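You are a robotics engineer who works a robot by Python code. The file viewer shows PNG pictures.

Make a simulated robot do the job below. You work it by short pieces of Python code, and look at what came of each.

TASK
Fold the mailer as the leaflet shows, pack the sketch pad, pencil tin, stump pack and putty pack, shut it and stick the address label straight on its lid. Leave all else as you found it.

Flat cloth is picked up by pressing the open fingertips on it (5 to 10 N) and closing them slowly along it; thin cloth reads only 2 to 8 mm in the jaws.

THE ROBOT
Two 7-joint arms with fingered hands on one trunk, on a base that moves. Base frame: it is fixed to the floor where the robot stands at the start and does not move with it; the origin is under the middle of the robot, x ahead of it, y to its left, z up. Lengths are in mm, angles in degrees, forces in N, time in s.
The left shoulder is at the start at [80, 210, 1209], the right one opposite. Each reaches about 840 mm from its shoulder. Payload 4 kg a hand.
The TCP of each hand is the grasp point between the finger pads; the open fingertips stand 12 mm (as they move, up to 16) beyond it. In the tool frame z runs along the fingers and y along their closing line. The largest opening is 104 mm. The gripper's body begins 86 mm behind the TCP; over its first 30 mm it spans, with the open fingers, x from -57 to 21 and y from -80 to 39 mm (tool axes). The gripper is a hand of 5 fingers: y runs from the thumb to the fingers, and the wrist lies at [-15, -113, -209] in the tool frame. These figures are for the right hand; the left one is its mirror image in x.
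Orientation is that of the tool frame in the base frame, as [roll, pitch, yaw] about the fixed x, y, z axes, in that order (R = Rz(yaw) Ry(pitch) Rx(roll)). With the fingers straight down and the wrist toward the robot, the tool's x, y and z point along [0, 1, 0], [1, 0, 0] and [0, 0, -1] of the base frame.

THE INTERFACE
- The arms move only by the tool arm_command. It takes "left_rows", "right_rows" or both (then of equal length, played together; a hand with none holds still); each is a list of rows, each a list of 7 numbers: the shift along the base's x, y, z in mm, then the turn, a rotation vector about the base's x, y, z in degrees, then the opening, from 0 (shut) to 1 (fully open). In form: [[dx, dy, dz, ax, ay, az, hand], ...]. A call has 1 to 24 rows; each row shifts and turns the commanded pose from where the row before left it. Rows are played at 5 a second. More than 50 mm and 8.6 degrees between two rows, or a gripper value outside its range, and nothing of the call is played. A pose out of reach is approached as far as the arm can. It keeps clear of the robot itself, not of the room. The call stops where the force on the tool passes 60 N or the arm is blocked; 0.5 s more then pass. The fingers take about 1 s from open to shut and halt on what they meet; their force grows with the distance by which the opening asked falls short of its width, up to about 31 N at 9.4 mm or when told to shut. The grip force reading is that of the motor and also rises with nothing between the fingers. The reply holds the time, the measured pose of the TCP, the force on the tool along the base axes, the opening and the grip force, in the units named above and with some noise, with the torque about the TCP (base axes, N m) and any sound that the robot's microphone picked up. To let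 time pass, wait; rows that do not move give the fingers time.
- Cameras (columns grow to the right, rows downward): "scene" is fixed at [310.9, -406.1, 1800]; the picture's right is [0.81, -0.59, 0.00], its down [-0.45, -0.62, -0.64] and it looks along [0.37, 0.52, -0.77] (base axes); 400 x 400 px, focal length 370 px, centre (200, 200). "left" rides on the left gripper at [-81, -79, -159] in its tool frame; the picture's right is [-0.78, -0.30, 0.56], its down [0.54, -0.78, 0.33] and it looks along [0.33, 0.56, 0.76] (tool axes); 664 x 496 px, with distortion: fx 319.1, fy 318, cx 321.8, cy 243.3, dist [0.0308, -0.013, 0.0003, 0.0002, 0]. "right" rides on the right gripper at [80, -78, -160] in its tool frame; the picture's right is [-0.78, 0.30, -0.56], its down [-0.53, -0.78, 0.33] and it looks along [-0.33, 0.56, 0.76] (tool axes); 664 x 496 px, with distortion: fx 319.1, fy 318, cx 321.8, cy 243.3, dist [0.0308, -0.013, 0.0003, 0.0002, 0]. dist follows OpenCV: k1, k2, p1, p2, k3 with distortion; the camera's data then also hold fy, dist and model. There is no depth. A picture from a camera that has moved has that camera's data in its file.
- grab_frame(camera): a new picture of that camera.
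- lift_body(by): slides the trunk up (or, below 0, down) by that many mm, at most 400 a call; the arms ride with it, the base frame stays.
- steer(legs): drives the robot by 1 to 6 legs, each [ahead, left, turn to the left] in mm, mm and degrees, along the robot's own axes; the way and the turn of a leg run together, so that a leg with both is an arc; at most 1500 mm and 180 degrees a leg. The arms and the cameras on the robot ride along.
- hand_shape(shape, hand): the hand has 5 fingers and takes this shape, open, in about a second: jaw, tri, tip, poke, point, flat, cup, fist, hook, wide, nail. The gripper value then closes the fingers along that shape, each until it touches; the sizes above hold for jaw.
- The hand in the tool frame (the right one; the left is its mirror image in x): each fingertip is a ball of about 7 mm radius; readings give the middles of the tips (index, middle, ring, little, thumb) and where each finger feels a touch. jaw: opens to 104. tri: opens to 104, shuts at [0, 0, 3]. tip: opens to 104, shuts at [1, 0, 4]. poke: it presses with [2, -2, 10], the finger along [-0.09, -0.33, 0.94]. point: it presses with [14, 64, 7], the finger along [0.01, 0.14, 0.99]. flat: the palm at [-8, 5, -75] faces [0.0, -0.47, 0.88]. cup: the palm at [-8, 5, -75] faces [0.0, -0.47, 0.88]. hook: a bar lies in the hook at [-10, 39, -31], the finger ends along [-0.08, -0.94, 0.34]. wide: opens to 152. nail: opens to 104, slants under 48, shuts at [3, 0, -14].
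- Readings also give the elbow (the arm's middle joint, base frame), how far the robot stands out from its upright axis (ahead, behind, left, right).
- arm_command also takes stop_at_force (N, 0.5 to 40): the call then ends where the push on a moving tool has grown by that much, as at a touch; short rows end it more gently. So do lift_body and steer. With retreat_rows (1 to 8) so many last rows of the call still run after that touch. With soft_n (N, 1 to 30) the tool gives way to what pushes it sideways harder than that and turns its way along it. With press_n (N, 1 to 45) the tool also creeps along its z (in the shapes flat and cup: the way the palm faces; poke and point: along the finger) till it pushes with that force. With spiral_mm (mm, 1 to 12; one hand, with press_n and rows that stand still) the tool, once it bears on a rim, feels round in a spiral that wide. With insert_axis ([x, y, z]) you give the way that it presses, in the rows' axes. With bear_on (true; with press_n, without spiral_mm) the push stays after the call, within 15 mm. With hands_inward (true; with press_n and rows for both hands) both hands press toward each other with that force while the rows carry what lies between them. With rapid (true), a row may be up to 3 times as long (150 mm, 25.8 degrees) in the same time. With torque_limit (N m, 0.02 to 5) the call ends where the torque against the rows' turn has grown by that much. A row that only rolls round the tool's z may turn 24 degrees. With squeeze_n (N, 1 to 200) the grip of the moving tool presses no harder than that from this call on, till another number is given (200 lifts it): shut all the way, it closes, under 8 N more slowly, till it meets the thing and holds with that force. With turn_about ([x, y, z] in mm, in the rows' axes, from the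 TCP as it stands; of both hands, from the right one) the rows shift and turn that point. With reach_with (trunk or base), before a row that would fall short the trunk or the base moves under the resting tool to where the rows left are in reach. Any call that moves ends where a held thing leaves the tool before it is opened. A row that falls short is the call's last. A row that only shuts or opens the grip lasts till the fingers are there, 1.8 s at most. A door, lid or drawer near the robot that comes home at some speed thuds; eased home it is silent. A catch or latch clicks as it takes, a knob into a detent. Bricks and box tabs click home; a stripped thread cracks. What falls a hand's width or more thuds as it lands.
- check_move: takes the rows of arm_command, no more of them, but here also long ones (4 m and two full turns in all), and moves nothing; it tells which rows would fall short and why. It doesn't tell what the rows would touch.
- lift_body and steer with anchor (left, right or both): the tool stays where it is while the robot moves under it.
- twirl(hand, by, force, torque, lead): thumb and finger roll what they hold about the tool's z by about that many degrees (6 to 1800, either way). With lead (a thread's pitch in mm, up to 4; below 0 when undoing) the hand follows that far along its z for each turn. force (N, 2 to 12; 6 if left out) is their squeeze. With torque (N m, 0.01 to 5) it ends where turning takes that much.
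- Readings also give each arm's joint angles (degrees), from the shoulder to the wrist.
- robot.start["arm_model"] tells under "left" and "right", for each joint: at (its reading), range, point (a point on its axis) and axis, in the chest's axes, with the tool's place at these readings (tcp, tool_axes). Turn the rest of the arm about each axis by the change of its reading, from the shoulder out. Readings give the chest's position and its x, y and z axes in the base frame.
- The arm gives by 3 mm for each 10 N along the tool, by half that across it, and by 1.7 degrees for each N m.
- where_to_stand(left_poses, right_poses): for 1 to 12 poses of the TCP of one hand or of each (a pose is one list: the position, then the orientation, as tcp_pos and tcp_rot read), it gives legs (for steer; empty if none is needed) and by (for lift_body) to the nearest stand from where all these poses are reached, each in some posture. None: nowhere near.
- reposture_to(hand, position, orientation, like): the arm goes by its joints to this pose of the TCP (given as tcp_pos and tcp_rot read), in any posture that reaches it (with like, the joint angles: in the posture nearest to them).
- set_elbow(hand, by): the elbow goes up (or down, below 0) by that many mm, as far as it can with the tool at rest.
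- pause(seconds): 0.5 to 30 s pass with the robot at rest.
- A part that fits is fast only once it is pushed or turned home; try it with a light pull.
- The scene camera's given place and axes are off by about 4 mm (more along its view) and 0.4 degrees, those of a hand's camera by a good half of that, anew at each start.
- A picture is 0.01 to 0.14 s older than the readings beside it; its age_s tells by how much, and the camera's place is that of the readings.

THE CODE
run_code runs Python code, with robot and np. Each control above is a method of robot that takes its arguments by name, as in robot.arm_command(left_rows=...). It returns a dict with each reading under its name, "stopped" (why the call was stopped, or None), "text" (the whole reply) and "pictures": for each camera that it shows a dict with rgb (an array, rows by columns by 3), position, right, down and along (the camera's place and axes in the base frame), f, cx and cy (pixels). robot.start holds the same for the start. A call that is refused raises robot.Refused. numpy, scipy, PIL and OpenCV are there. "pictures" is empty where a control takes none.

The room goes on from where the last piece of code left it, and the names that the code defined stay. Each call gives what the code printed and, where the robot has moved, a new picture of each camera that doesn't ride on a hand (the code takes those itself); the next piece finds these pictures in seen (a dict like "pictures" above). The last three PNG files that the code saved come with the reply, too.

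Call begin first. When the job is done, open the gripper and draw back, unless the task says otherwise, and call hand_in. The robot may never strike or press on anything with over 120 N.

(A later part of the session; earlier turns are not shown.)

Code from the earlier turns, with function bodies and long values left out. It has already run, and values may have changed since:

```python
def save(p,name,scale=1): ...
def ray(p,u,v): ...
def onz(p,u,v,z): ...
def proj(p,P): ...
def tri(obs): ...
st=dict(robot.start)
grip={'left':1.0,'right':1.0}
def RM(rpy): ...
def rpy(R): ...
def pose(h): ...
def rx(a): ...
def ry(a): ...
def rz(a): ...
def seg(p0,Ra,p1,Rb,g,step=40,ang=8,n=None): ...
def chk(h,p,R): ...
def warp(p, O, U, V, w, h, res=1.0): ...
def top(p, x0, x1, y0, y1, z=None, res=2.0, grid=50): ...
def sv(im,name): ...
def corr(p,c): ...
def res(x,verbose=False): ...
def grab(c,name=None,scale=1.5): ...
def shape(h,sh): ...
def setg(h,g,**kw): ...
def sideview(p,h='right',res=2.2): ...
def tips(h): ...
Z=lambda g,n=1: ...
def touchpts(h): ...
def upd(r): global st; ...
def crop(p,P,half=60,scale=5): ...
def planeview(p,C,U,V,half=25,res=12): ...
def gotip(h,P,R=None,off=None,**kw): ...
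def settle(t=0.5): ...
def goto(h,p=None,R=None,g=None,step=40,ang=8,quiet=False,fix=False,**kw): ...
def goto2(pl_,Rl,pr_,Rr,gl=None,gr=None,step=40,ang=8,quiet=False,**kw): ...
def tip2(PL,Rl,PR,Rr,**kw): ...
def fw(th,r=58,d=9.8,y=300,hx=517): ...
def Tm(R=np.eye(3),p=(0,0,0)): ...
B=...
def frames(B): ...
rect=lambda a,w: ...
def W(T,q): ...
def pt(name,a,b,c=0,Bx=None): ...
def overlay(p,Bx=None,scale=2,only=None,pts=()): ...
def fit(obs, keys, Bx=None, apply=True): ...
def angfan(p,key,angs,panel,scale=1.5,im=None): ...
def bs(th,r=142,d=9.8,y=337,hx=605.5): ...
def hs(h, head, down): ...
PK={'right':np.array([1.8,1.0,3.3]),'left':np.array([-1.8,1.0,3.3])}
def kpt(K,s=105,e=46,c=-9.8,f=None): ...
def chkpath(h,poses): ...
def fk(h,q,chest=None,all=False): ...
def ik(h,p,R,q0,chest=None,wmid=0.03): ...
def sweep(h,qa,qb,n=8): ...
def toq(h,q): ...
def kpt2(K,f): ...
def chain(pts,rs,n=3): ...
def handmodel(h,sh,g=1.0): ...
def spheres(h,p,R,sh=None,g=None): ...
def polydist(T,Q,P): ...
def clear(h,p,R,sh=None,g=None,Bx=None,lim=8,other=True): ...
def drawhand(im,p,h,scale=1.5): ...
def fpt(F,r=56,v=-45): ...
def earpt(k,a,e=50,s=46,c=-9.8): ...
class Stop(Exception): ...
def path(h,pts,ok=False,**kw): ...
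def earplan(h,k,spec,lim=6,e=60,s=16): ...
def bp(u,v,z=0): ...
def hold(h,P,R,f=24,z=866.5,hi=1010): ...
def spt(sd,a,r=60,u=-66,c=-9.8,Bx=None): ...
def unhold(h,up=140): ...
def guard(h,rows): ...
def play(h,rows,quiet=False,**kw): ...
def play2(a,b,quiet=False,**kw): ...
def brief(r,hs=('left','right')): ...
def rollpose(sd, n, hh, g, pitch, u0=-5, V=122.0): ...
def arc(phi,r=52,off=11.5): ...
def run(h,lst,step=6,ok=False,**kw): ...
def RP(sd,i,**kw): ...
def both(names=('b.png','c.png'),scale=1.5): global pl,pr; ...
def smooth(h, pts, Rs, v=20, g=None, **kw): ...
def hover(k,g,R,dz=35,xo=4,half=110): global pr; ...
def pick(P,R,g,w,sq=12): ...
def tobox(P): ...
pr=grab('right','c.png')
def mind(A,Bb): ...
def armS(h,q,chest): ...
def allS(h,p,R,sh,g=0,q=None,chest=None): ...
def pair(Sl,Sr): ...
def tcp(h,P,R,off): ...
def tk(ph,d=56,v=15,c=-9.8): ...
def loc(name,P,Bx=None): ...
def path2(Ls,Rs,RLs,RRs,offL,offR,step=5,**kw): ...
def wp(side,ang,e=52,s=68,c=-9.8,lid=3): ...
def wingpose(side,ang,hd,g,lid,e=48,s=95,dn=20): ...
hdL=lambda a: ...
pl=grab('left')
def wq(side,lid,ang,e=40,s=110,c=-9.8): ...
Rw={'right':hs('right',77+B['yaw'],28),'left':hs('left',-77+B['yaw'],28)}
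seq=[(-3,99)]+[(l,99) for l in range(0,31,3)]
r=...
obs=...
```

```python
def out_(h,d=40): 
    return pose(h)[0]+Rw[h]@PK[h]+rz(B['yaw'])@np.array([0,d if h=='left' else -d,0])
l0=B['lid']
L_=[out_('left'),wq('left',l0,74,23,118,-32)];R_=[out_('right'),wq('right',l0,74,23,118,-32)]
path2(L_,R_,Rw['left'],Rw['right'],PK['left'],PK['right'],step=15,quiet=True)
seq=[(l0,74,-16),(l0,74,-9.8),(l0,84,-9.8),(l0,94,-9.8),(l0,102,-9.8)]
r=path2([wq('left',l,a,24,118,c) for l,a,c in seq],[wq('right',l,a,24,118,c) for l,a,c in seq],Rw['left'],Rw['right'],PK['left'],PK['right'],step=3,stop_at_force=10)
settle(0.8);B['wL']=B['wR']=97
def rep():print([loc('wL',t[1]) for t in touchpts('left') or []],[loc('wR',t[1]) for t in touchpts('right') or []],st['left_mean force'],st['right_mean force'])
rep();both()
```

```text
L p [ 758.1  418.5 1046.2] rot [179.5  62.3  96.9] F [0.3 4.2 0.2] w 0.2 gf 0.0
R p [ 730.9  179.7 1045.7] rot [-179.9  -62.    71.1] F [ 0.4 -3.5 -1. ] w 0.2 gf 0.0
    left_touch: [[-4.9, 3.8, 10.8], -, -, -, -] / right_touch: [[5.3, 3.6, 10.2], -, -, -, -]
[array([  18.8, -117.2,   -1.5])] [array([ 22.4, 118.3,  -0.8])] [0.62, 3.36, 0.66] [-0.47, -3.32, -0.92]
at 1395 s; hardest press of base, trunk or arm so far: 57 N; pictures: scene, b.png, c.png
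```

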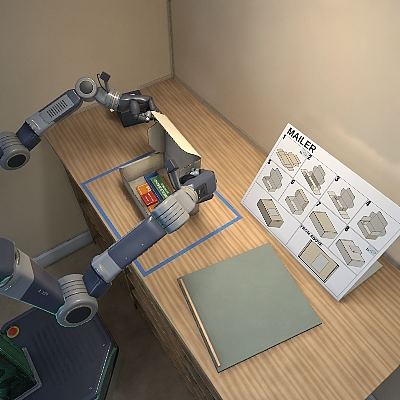

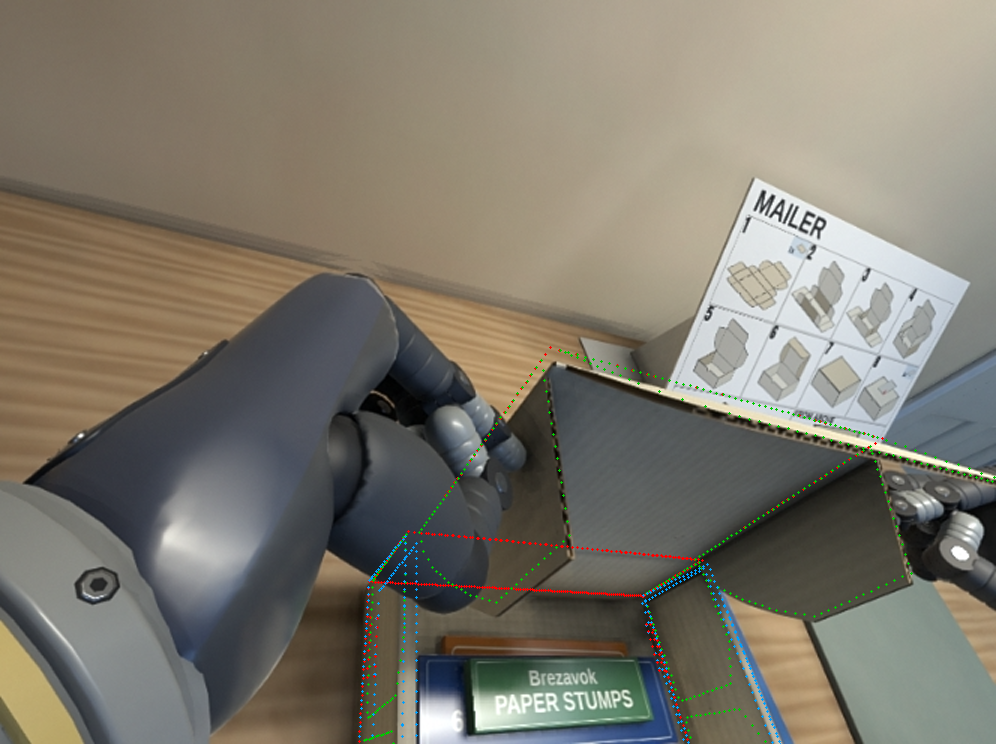

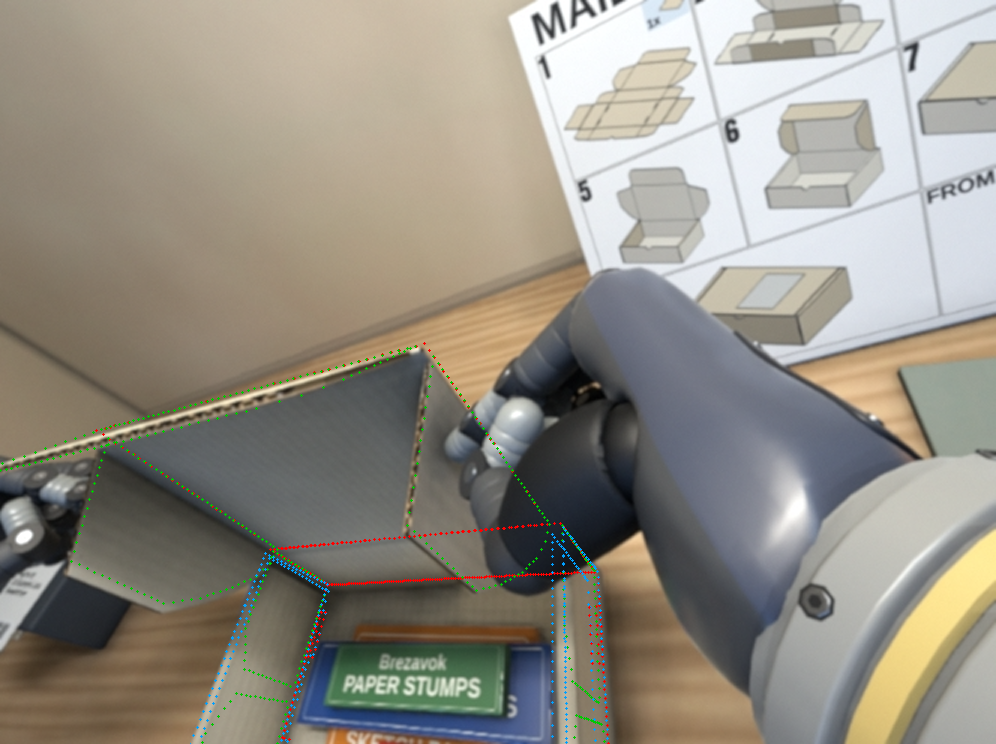

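```python
seq=[(l,104) for l in range(0,19,3)]
r=path2([wq('left',l,a,24,118) for l,a in seq],[wq('right',l,a,24,118) for l,a in seq],Rw['left'],Rw['right'],PK['left'],PK['right'],step=7)
B['lid']=18;rep();both();rep()
```

```text
L p [ 718.6  418.  1034.1] rot [-179.8   61.9   96.8] F [-0.6  0.9 -0.5] w 0.2 gf 0.0
R p [ 694.7  186.7 1032.3] rot [179.9 -62.1  71.2] F [ 0.3 -0.9 -0.6] w 0.2 gf 0.1
    left_touch: [[-6.7, -2.9, 8.7], -, -, -, -] / right_touch: [[5.5, 3.3, 10.6], -, -, -, -]
[array([  27.4, -121.3,    1.5])] [array([ 21.2, 115.8,   2.2])] [0.82, 3.29, -0.48] [-0.49, -2.68, 0.09]
[array([  27.5, -120.9,    0.7])] [array([ 21.8, 116.2,   1.3])] [0.21, 0.91, -0.01] [0.34, -0.89, -0.04]
at 1398 s; hardest press of base, trunk or arm so far: 57 N; pictures: scene, b.png, c.png
```

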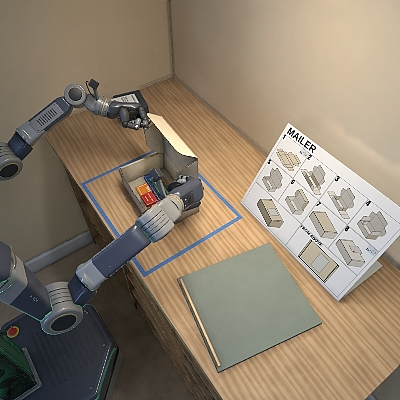

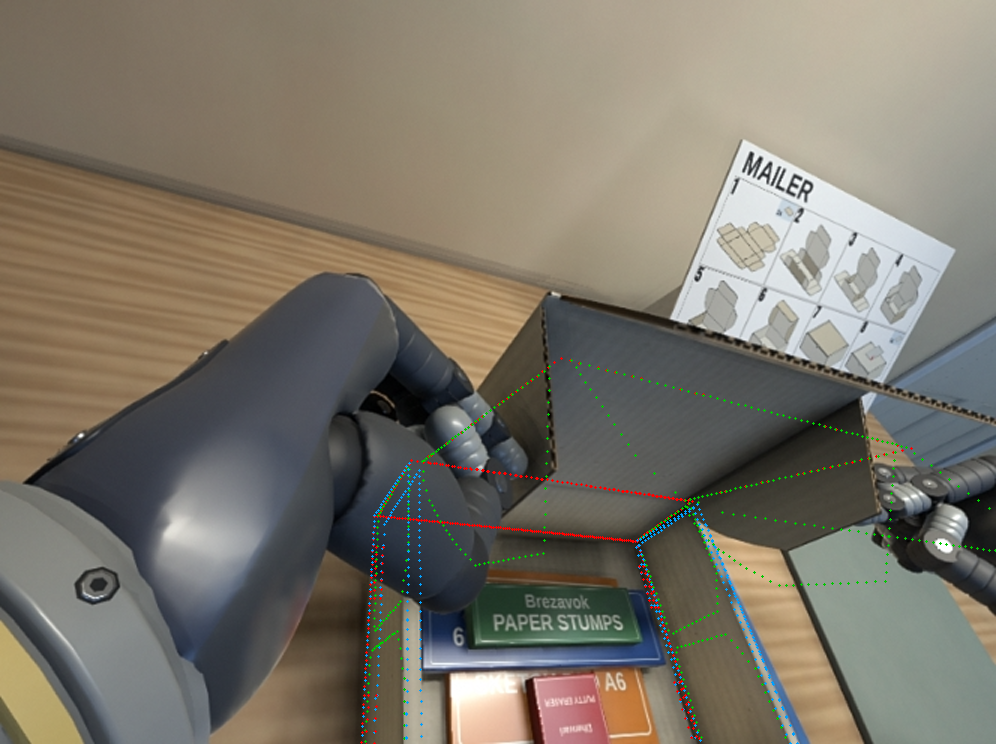

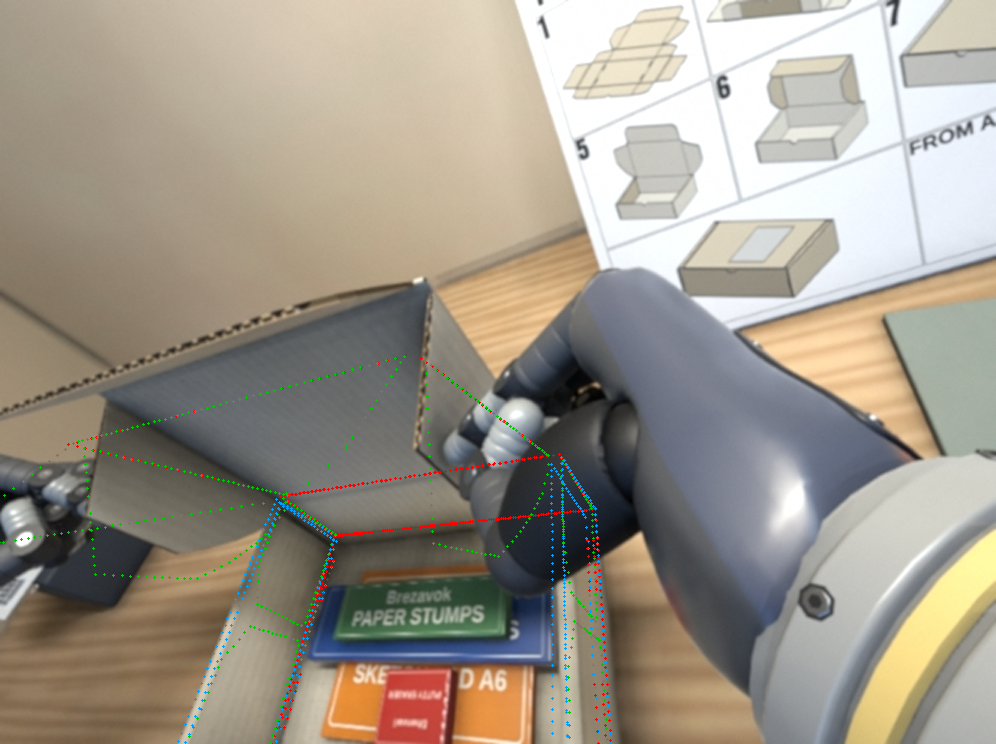

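```python
B['lid']=0
path2([out_('left',45)],[out_('right',45)],Rw['left'],Rw['right'],PK['left'],PK['right'],step=10,quiet=True)
shape('left','tip');shape('right','tip');play2(Z(0.28,2),Z(0.28,2),quiet=True);settle(0.6)
TT={}
for h in Rw:
    p_,R_=pose(h);TT[h]=((tips(h)-p_)@R_)[[0,4]];print(h,(tips(h)-p_)@R_,st[h+'_gripper_width'])
B['wL']=B['wR']=75
both()
```

```text
right [[ -0.5  20.9   4.2]
 [ -8.3  -3.9 -46.6]
 [-24.1  -6.6 -55.5]
 [-37.   -8.8 -62. ]
 [ -0.2 -23.1   2.8]] 29.5
left [[ -0.4  22.2   4. ]
 [  9.2  -3.5 -47.6]
 [ 25.5  -7.  -55.3]
 [ 37.5  -8.3 -61.9]
 [  0.6 -23.3   3.3]] 29.3
at 1405 s; hardest press of base, trunk or arm so far: 57 N; pictures: scene, b.png, c.png
```

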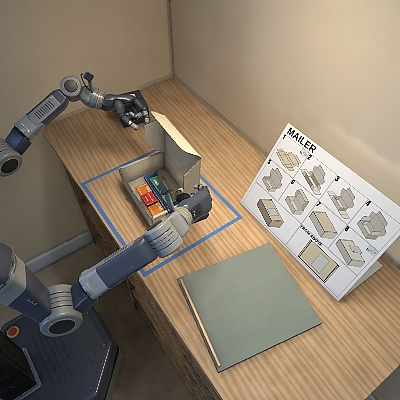

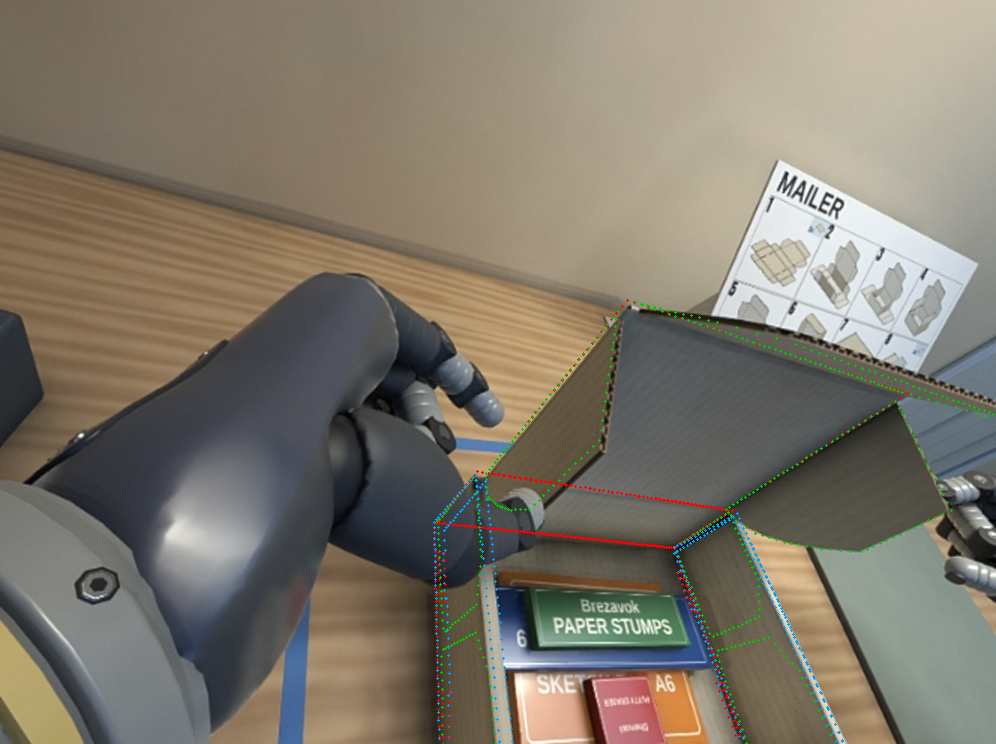

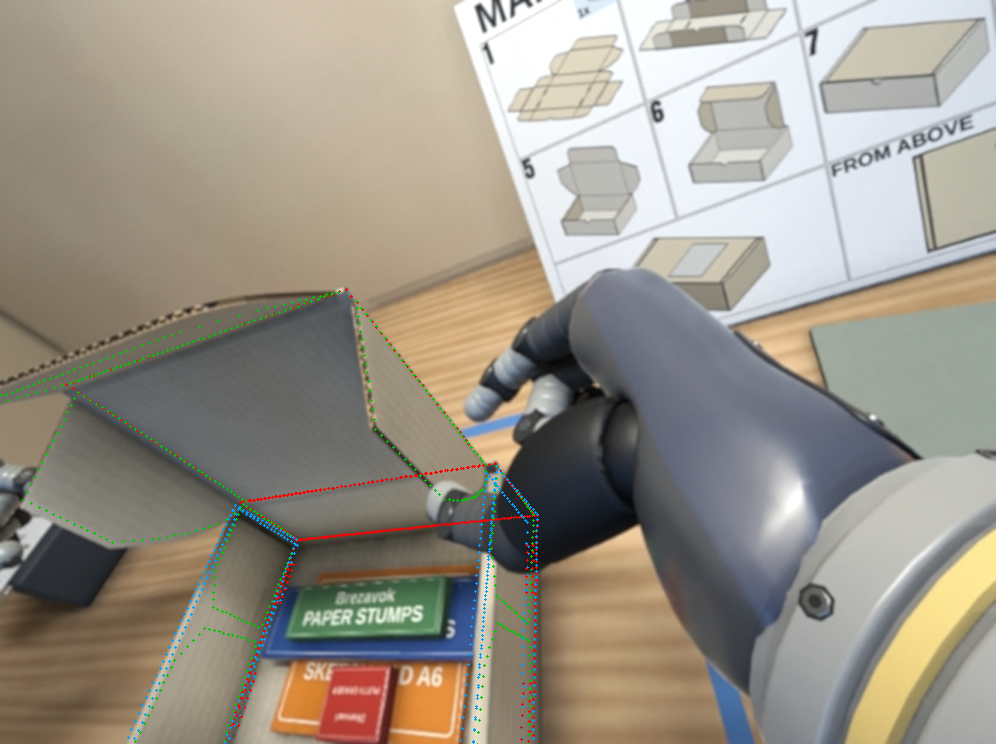

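```python
TH=np.array([0,-23.2,3.0])
def corner(h,lid,ang=96,s=122,e=31,dn=45,gam=22,out=0,back=0,rot=None):
    sg=1 if h=='right' else -1
    rot=lid if rot is None else rot
    R=rz(B['yaw'])@ry(-rot)@hs(h,sg*(90+gam),dn)
    P=wq(h,lid,ang,e,s)+rz(B['yaw'])@(np.array([0,-sg*out,0])+ry(-lid)@np.array([back,0,0]))
    return P-R@TH,R
CH=st['chest position']
for dn in(40,55):
  for h in Rw:
    q0=np.array(st[h+'_joint angles'])
    for lid,s in((0,122),(25,116),(50,112)):
        p_,R_=corner(h,lid,s=s,dn=dn);q0,e=ik(h,p_,R_,q0,CH);Bx=dict(B,lid=lid,wL=96,wR=96)
        print(dn,h,lid,p_.round(),q0.round(),round(e,1),(p_+R_@[0,-113,-209]).round(),clear(h,p_,R_,'tip',0.28,Bx,other=False),loc('lid',p_+R_@[0,21.5,4.1],Bx))
    chkpath(h,[corner(h,0,dn=dn,out=45),corner(h,0,dn=dn),corner(h,25,dn=dn),corner(h,50,dn=dn)])
```

```text
40 right 0 [ 748.  187. 1051.] [ 24.  59. -31.  48.  79. -74.  -2.] 0.0 [ 683.    2. 1185.] [('index', 'lid', -2), ('thumb', 'wR', -1)] [123.4 -99.   -9.3]
40 right 25 [ 698.  193. 1033.] [ 36.  39. -37.  76.  79. -61. -17.] 0.0 [ 580.   13. 1135.] [('index', 'lid', -2), ('thumb', 'wR', -1)] [117.4 -99.   -9.3]
40 right 50 [661. 197. 997.] [ 36.  18. -28.  84.  86. -56. -57.] 0.0 [ 509.   21. 1049.] [('index', 'lid', -2), ('thumb', 'wR', -1)] [113.4 -99.   -9.3]
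every row is in reach
right 
40 left 0 [ 772.  406. 1051.] [ 10.  77. -15.  10.  74. -80. -25.] 0.0 [ 748.  600. 1185.] [('index', 'lid', -2), ('thumb', 'wL', -1)] [123.4  99.   -9.3]
40 left 25 [ 721.  411. 1033.] [ 24.  49. -27.  56.  86. -71. -32.] 0.0 [ 645.  611. 1135.] [('index', 'lid', -2), ('thumb', 'wL', -1)] [117.4  99.   -9.3]
40 left 50 [684. 415. 997.] [ 27.  31. -21.  66.  94. -67. -64.] 0.0 [ 574.  619. 1049.] [('index', 'lid', -2), ('thumb', 'wL', -1)] [113.4  99.   -9.3]
every row is in reach
left 
55 right 0 [ 748.  188. 1052.] [ 24.  61. -36.  56.  67. -74.   4.] 0.0 [ 672.   42. 1223.] [('index', 'lid', -2), ('thumb', 'wR', -1)] [123.3 -99.2  -9.3]
55 right 25 [ 697.  193. 1033.] [ 39.  39. -45.  87.  60. -56.  -6.] 0.0 [ 555.   54. 1163.] [('index', 'lid', -2), ('thumb', 'wR', -1)] [117.3 -99.2  -9.3]
55 right 50 [660. 197. 997.] [ 39.  11. -35.  95.  69. -44. -52.] 0.0 [ 475.   63. 1062.] [('index', 'lid', -2), ('thumb', 'wR', -1)] [113.3 -99.2  -9.3]
every row is in reach
right 
55 left 0 [ 771.  405. 1052.] [ 14.  73. -36.  31.  78. -75. -16.] 0.0 [ 728.  564. 1223.] [('index', 'lid', -2), ('thumb', 'wL', -1)] [123.3  99.2  -9.3]
55 left 25 [ 721.  411. 1033.] [ 32.  48. -42.  71.  77. -60. -23.] 0.0 [ 612.  577. 1163.] [('index', 'lid', -2), ('thumb', 'wL', -1)] [117.3  99.2  -9.3]
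55 left 50 [684. 415. 997.] [ 35.  24. -33.  81.  85. -52. -62.] 0.0 [ 532.  586. 1062.] [('index', 'lid', -2), ('thumb', 'wL', -1)] [113.3  99.2  -9.3]
every row is in reach
left
at 1405 s; hardest press of base, trunk or arm so far: 57 N; pictures: scene
```

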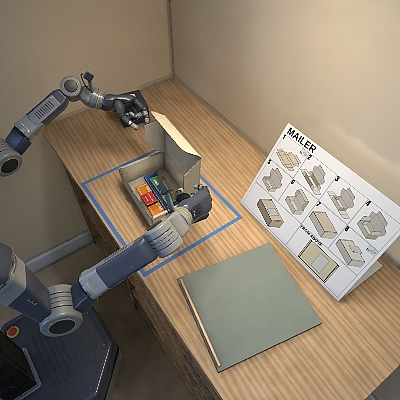

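```python
r=upd(robot.steer(legs=[[28,0,0]]));print(st['robot x, y, heading'])
for h in Rw:
    p_,R_=corner(h,0,dn=50,out=48,back=5);print(clear(h,p_,R_));smooth(h,[p_],[R_],v=20)
both();print(st['left_joint angles'],st['right_joint angles'],st['stands out'])
```

```text
[117.1, 311.2, 0.2]
[]
R p [ 748.6  141.1 1052.5] rot [-179.9  -39.9  105.8] F [-0.1 -0.7  0. ] w 29.5 gf 0.2
[]
L p [ 781.1  452.9 1050.3] rot [-179.7   39.8   61.9] F [-0.7 -0.5  0.4] w 29.3 gf 0.0
[18.6, 69.0, -25.1, 33.3, 73.5, -83.1, -18.3] [24.6, 54.0, -17.6, 61.3, 60.8, -85.4, -1.7] [737.0, 270.0, 377.0, 398.0]
at 1414 s; hardest press of base, trunk or arm so far: 57 N; pictures: scene, b.png, c.png
```

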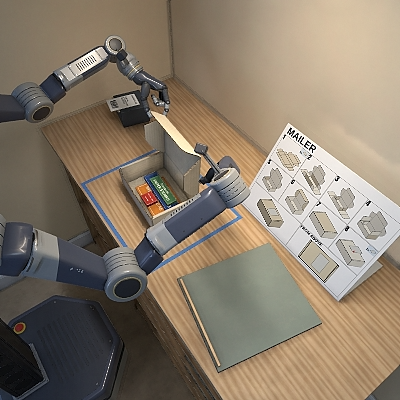

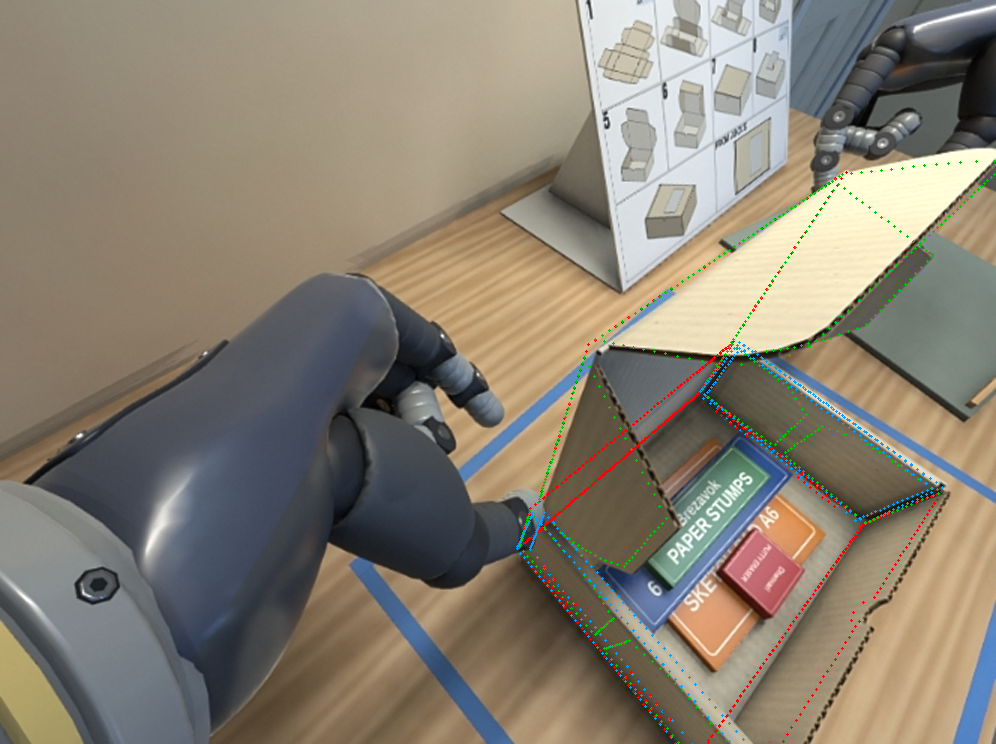

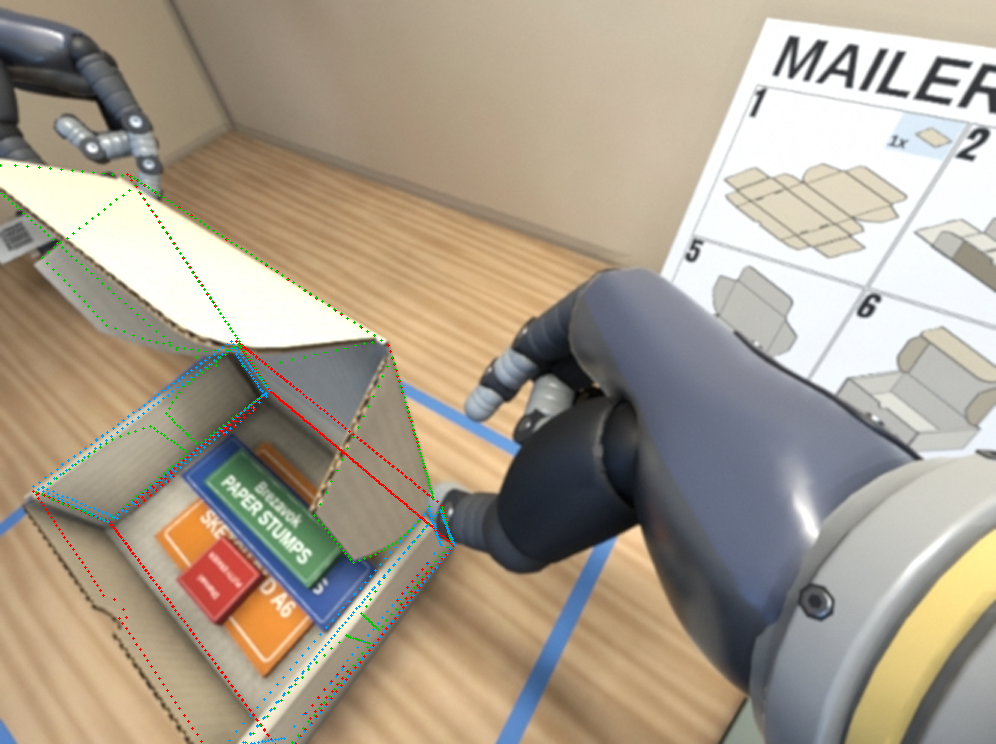

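```python
def run2(La,Lb,step=5,**kw):
    settle();a=[];b=[];pa,Ra=pose('left');pb,Rb=pose('right')
    for (qa,Rl),(qb,Rr) in zip(La,Lb):
        n=max(len(seg(pa,Ra,qa,Rl,0,step,4)),len(seg(pb,Rb,qb,Rr,0,step,4)))
        a+=seg(pa,Ra,qa,Rl,grip['left'],n=n);b+=seg(pb,Rb,qb,Rr,grip['right'],n=n);pa,Ra,pb,Rb=qa,Rl,qb,Rr
    return play2(a,b,**kw)
seq=[dict(out=20,back=5),dict(out=0,back=4)]
r=run2([corner('left',0,dn=50,**k) for k in seq],[corner('right',0,dn=50,**k) for k in seq],step=4,stop_at_force=8)
B['wL']=B['wR']=96
def rep():
    for h,w in(('left','wL'),('right','wR')):print(h,[(t[0],loc(w if t[0]==4 else 'lid',t[1])) for t in touchpts(h) or []],st[h+'_mean force'])
both();rep()
```

```text
L p [ 776.1  406.7 1051.7] rot [-179.9   39.9   61.8] F [-0.3  2.3  0.7] w 29.3 gf 0.0
R p [ 751.5  184.9 1051.2] rot [180.  -40.1 106.2] F [-0.4 -1.5  0.2] w 29.1 gf 0.1
    left_touch: [-, -, -, -, [-3.8, -23.0, 9.2]] / right_touch: [-, -, -, -, [3.9, -23.7, 8.4]]
left [(4, array([  28.3, -119.8,   -3.9]))] [0.18, 1.35, 0.35]
right [(4, array([ 28.9, 120. ,  -5.4]))] [0.2, -1.57, -0.32]
at 1419 s; hardest press of base, trunk or arm so far: 57 N; pictures: scene, b.png, c.png
```

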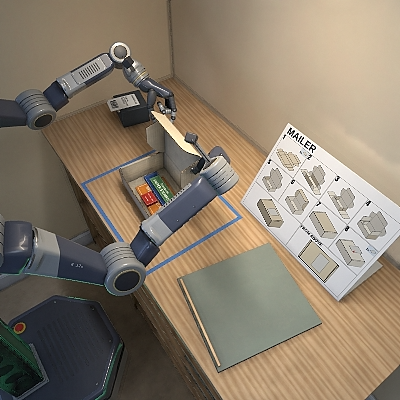

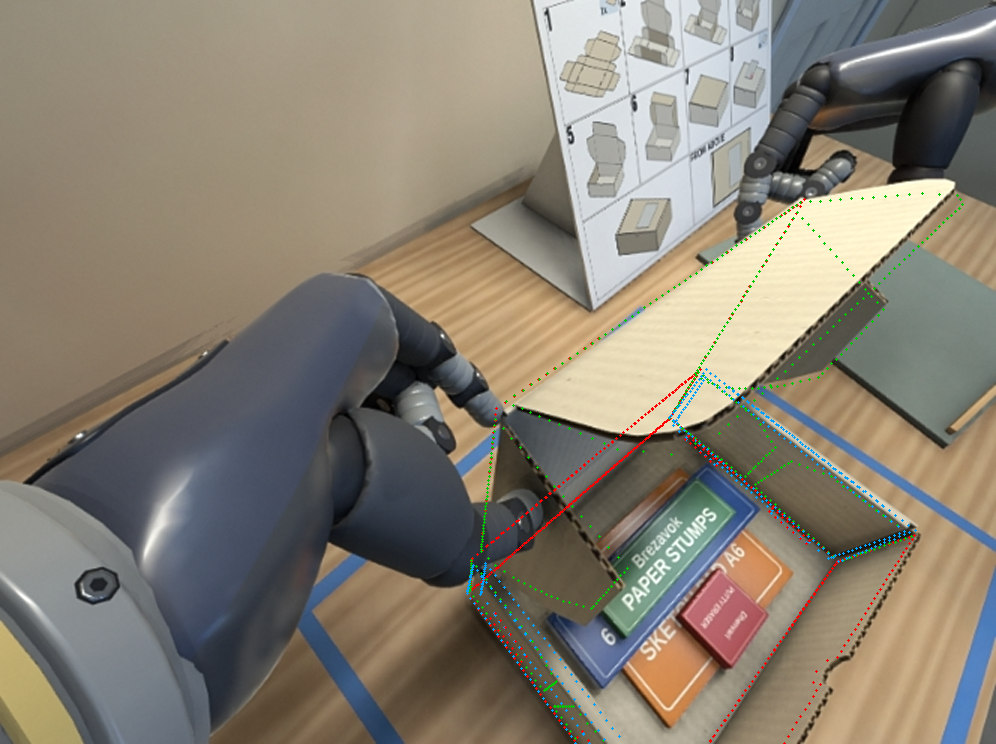

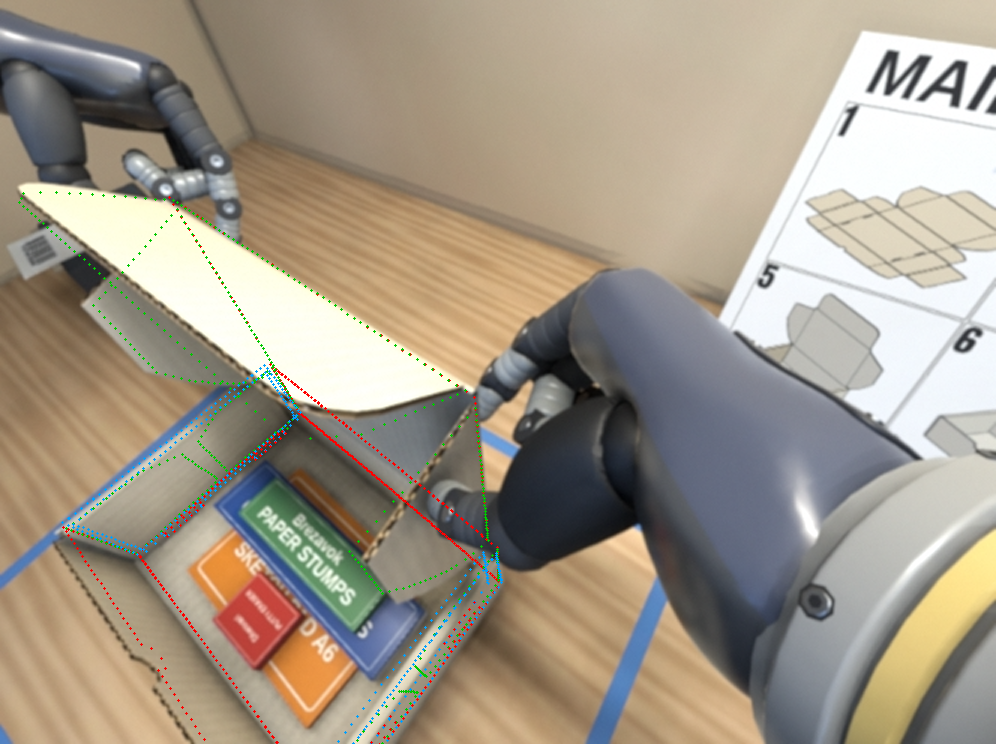

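```python
sl=lambda l:np.interp(l,[0,25,50],[122,116,112])
seq=[dict(lid=0,out=-3,back=2)]+[dict(lid=l,out=-3,back=-1,s=sl(l)) for l in range(3,19,3)]
r=run2([corner('left',dn=50,**k) for k in seq],[corner('right',dn=50,**k) for k in seq],step=5,stop_at_force=6)
B['lid']=18;both();rep()
```

```text
L p [ 733.1  404.3 1040.5] rot [160.   31.9  49.8] F [-0.3  1.5  1. ] w 30.7 gf 0.1
R p [ 709.   194.5 1041.3] rot [160.3 -31.7 117.2] F [ 0.6 -1.5  1.8] w 28.1 gf 0.0
    left_touch: [-, -, -, -, [-3.9, -20.0, 5.4]] / right_touch: [[1.7, 15.5, 4.2], -, -, -, [3.5, -20.3, 7.7]]
left [(4, array([  32.2, -117.2,    0.9]))] [-0.04, 1.75, 1.79]
right [(0, array([120. , -96.4,  -2.8])), (4, array([ 32.9, 119.3,  -0.1]))] [0.46, -1.56, 1.19]
at 1423 s; hardest press of base, trunk or arm so far: 57 N; pictures: scene, b.png, c.png
```

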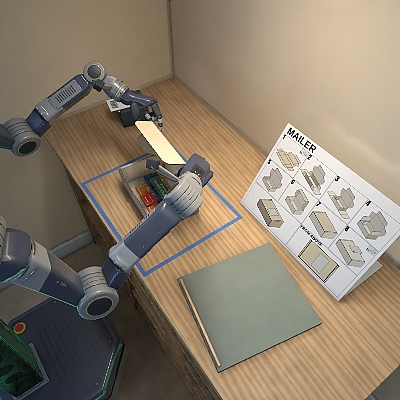

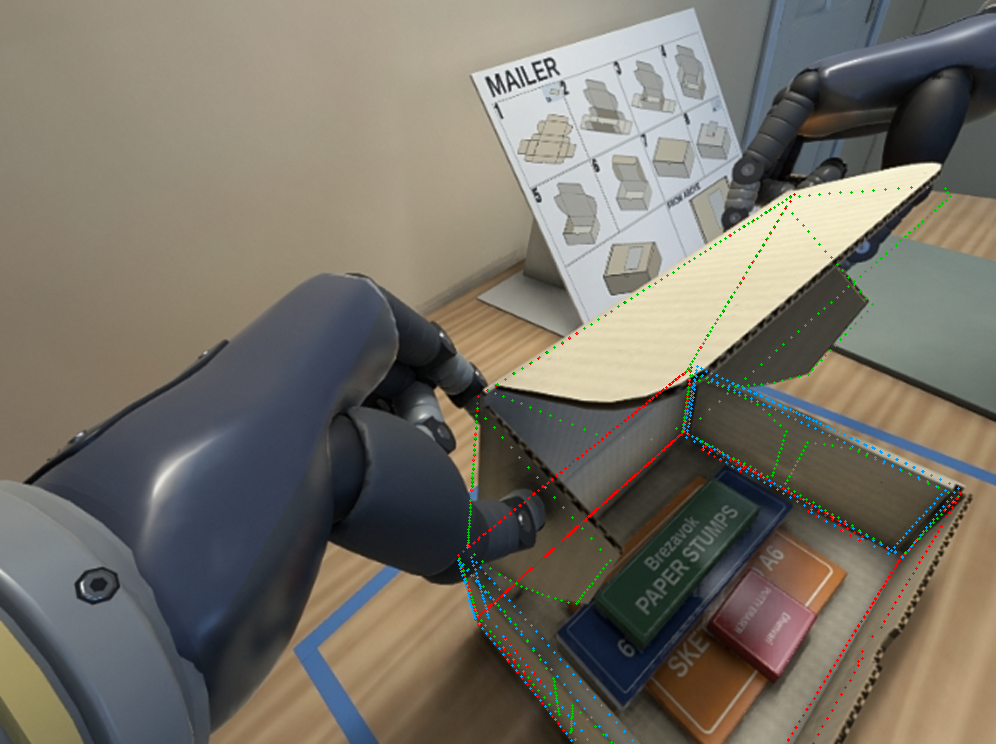

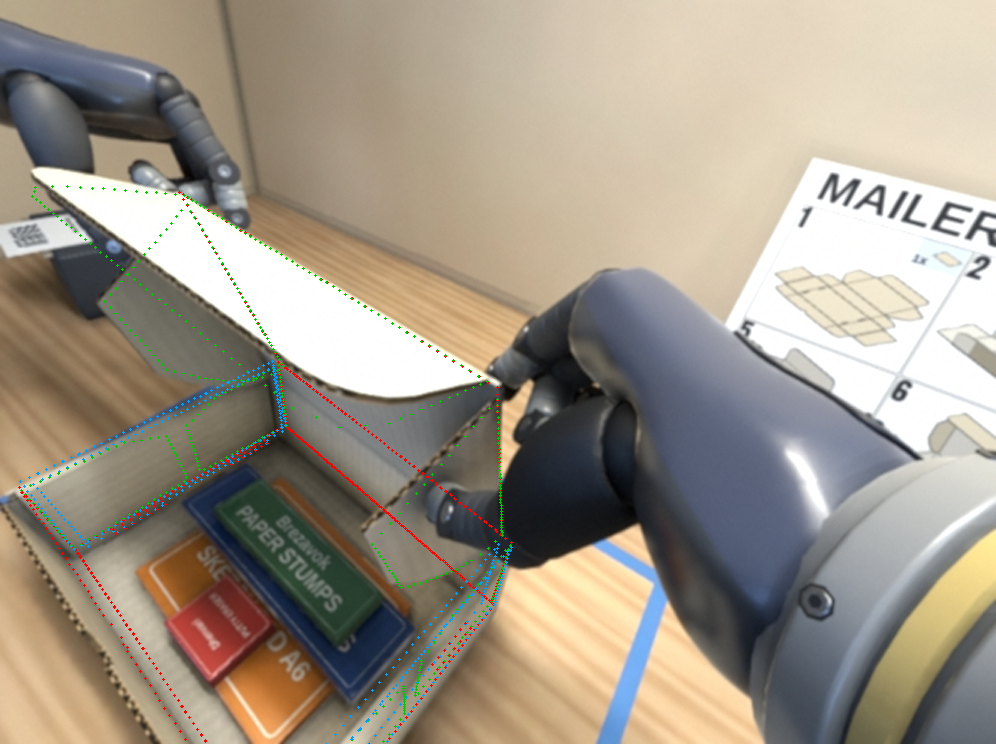

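```python
B['tuck']=52
seq=[dict(lid=l,out=-2.5,back=-1,s=sl(l)) for l in range(21,52,3)]
r=run2([corner('left',dn=50,**k) for k in seq],[corner('right',dn=50,**k) for k in seq],step=5,stop_at_force=6)
B['lid']=51;both();rep();print(st['left_joint angles'],st['right_joint angles'])
```

```text
L p [682.1 413.5 993.8] rot [132.8  10.7  40.2] F [ 1.2 -0.3  1.7] w 28.6 gf 2.6
R p [657.4 198.9 994.8] rot [133.1 -10.4 127.5] F [-0.8 -1.5  2.3] w 28.0 gf 1.3
    left_touch: [[-2.5, 13.7, 5.0], -, -, -, [-4.3, -20.8, 9.3]] / right_touch: [[1.8, 17.0, 4.8], -, -, -, [3.6, -17.1, 6.6]]
left [(0, array([113.4,  97.1,   0.8])), (4, array([  33.2, -110.4,   -0.8]))] [0.53, 1.02, 1.21]
right [(0, array([114.2, -97.5,  -0.5])), (4, array([ 31.1, 112.7,  -1.3]))] [-0.66, -1.27, 1.7]
[30.0, 18.9, -21.7, 83.8, 84.0, -61.1, -63.0] [28.0, 5.9, -16.9, 98.1, 73.1, -52.8, -57.4]
at 1429 s; hardest press of base, trunk or arm so far: 57 N; pictures: scene, b.png, c.png
```

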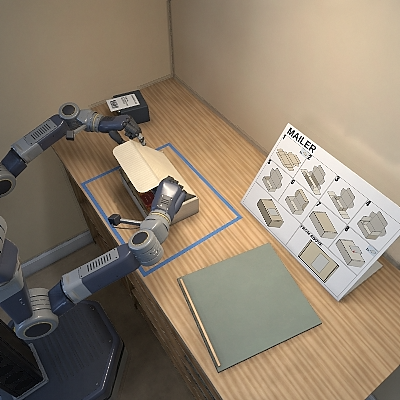

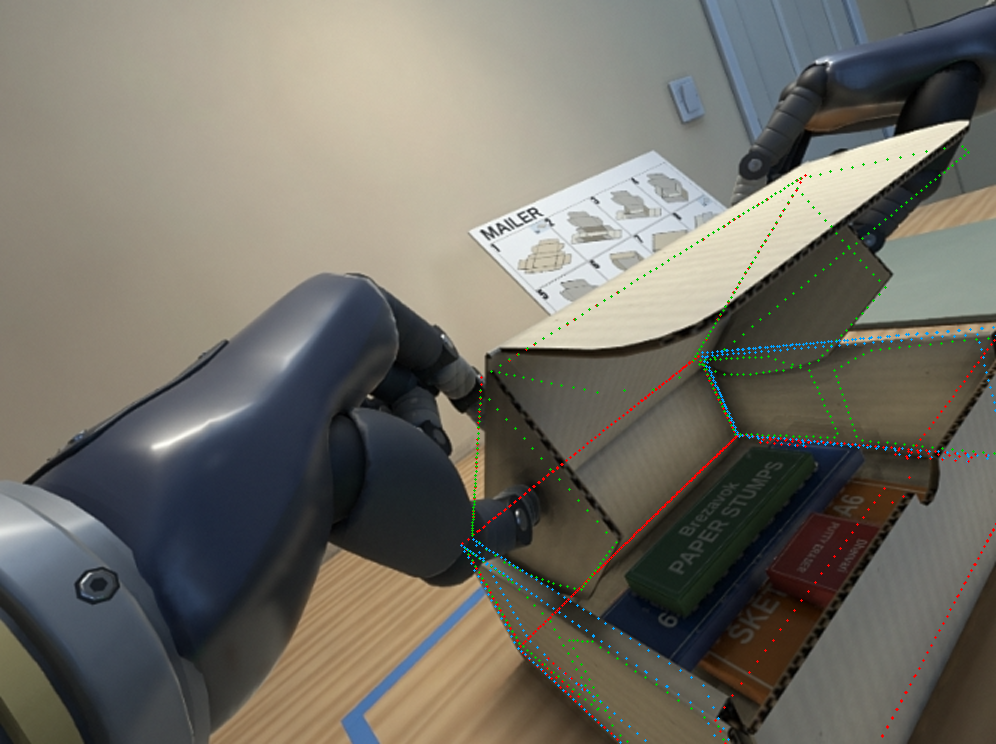

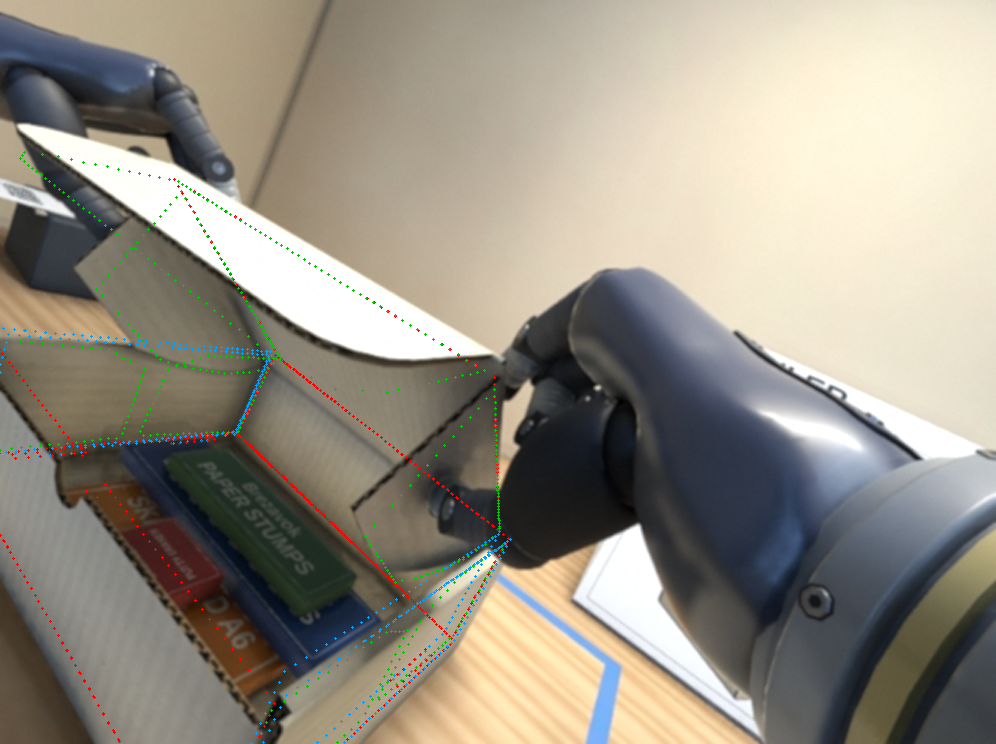

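```python
seq=[dict(lid=l,out=np.interp(l,[54,66],[-2.5,0]),back=-1,s=np.interp(l,[51,66],[112,118]),rot=51) for l in range(54,67,3)]
for h in Rw:print(clear(h,*corner(h,dn=50,**seq[-1]),'tip',0.28,dict(B,lid=63),other=False,lim=6))
r=run2([corner('left',dn=50,**k) for k in seq],[corner('right',dn=50,**k) for k in seq],step=5,stop_at_force=6)
B['lid']=62;B['wL']=B['wR']=92;both();rep();print(st['left_joint angles'],st['right_joint angles'])
```

```text
[('index', 'lid', -7), ('index', 'wR', 5), ('thumb', 'wR', 0)]
[('index', 'lid', -7), ('index', 'wL', 5), ('thumb', 'wL', 0)]
L p [667.4 416.9 969.2] rot [133.   10.2  40.2] F [ 0.1 -0.2  2.6] w 27.8 gf 0.3
R p [644.4 198.2 968.4] rot [132.6 -10.5 127.7] F [ 0.5 -0.2  0.9] w 29.3 gf 1.0
    left_touch: [[-1.9, 14.5, 6.5], -, -, -, -] / right_touch: [[1.3, 17.0, 5.8], -, -, -, [3.6, -17.6, 6.7]]
left [(0, array([109.2, 100.1,   6.7]))] [-0.02, -0.48, 1.8]
right [(0, array([107.6, -99.5,   5.4])), (4, array([ 38.8, 114.3,  -1.1]))] [-0.18, -1.02, 1.53]
[31.1, 15.0, -21.0, 83.5, 84.7, -62.4, -68.2] [28.7, 2.0, -16.0, 96.2, 77.2, -52.8, -65.0]
at 1433 s; hardest press of base, trunk or arm so far: 57 N; pictures: scene, b.png, c.png
```

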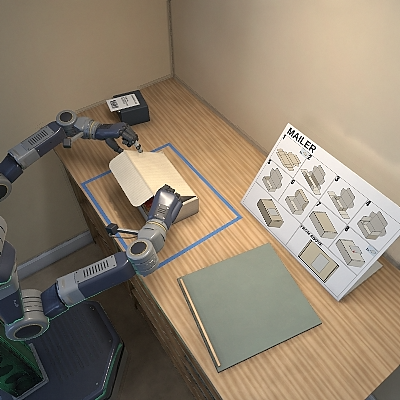

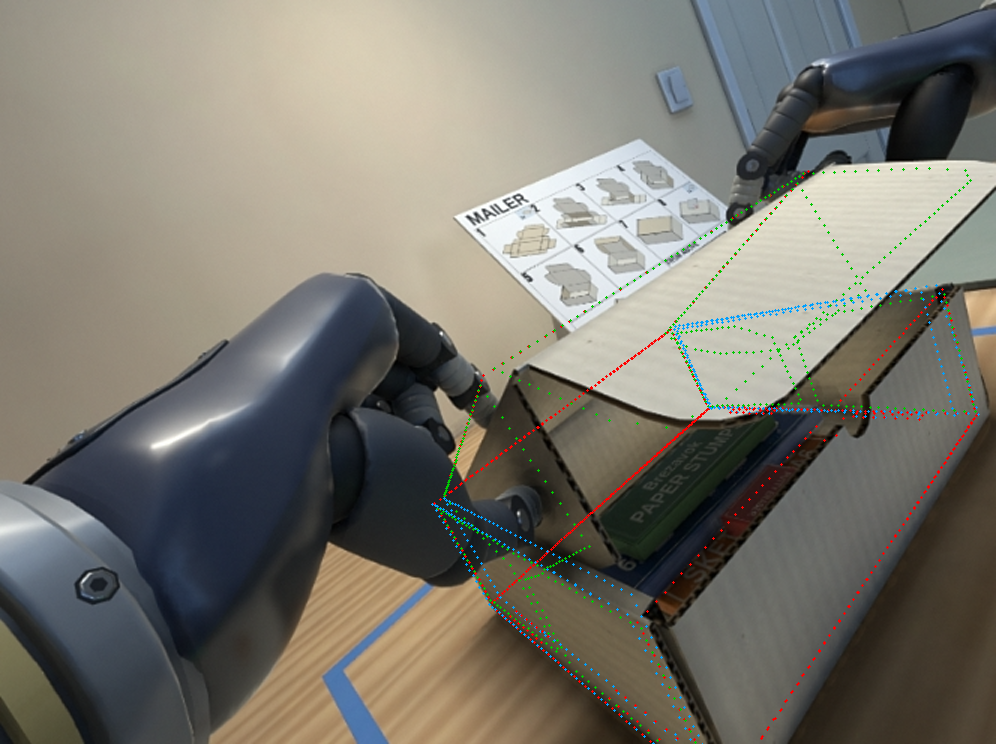

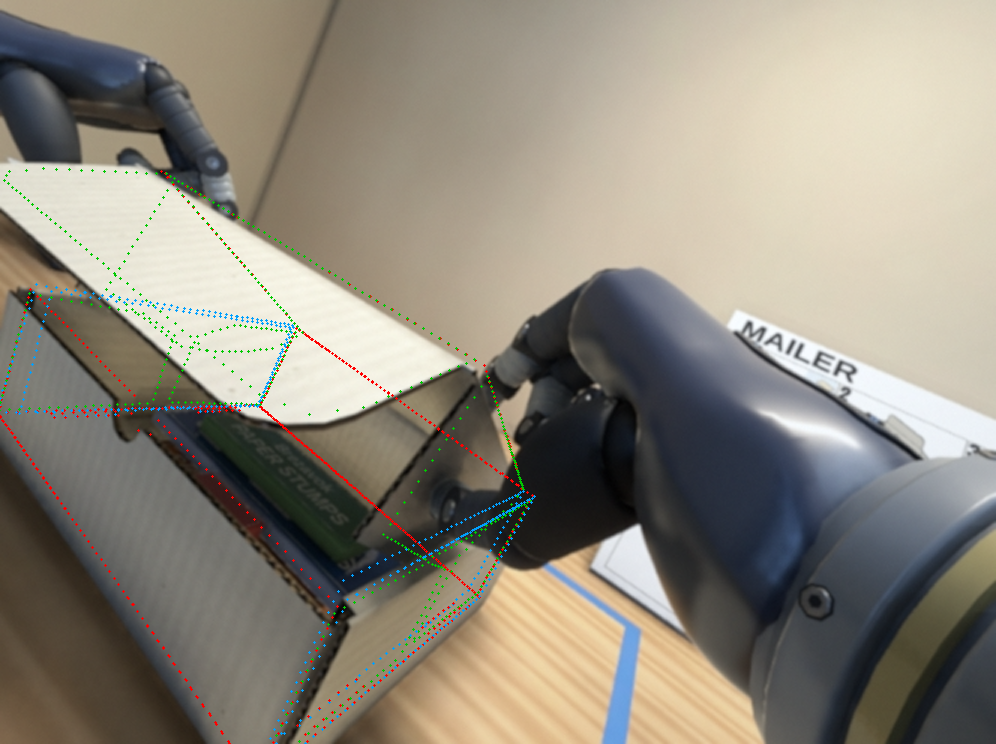

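```python
def rel(h,d): 
    p_,R_=pose(h);return (p_+rz(B['yaw'])@np.array([d[0],d[1] if h=='left' else -d[1],d[2]]),R_)
ds=[(3,3,8),(8,8,22),(10,45,45)]
r=run2([rel('left',d) for d in ds],[rel('right',d) for d in ds],step=6)
settle(1.5);B['lid']=55;B['x']-=7;both()
```

```text
L p [ 680.3  461.4 1014.3] rot [133.   10.2  40.3] F [-0.2  0.1  0. ] w 30.0 gf 0.0
R p [ 650.2  155.2 1014.5] rot [132.7 -10.6 127.6] F [ 0.  -0.4 -0.5] w 28.9 gf 0.2
at 1439 s; hardest press of base, trunk or arm so far: 57 N; pictures: scene, b.png, c.png
```

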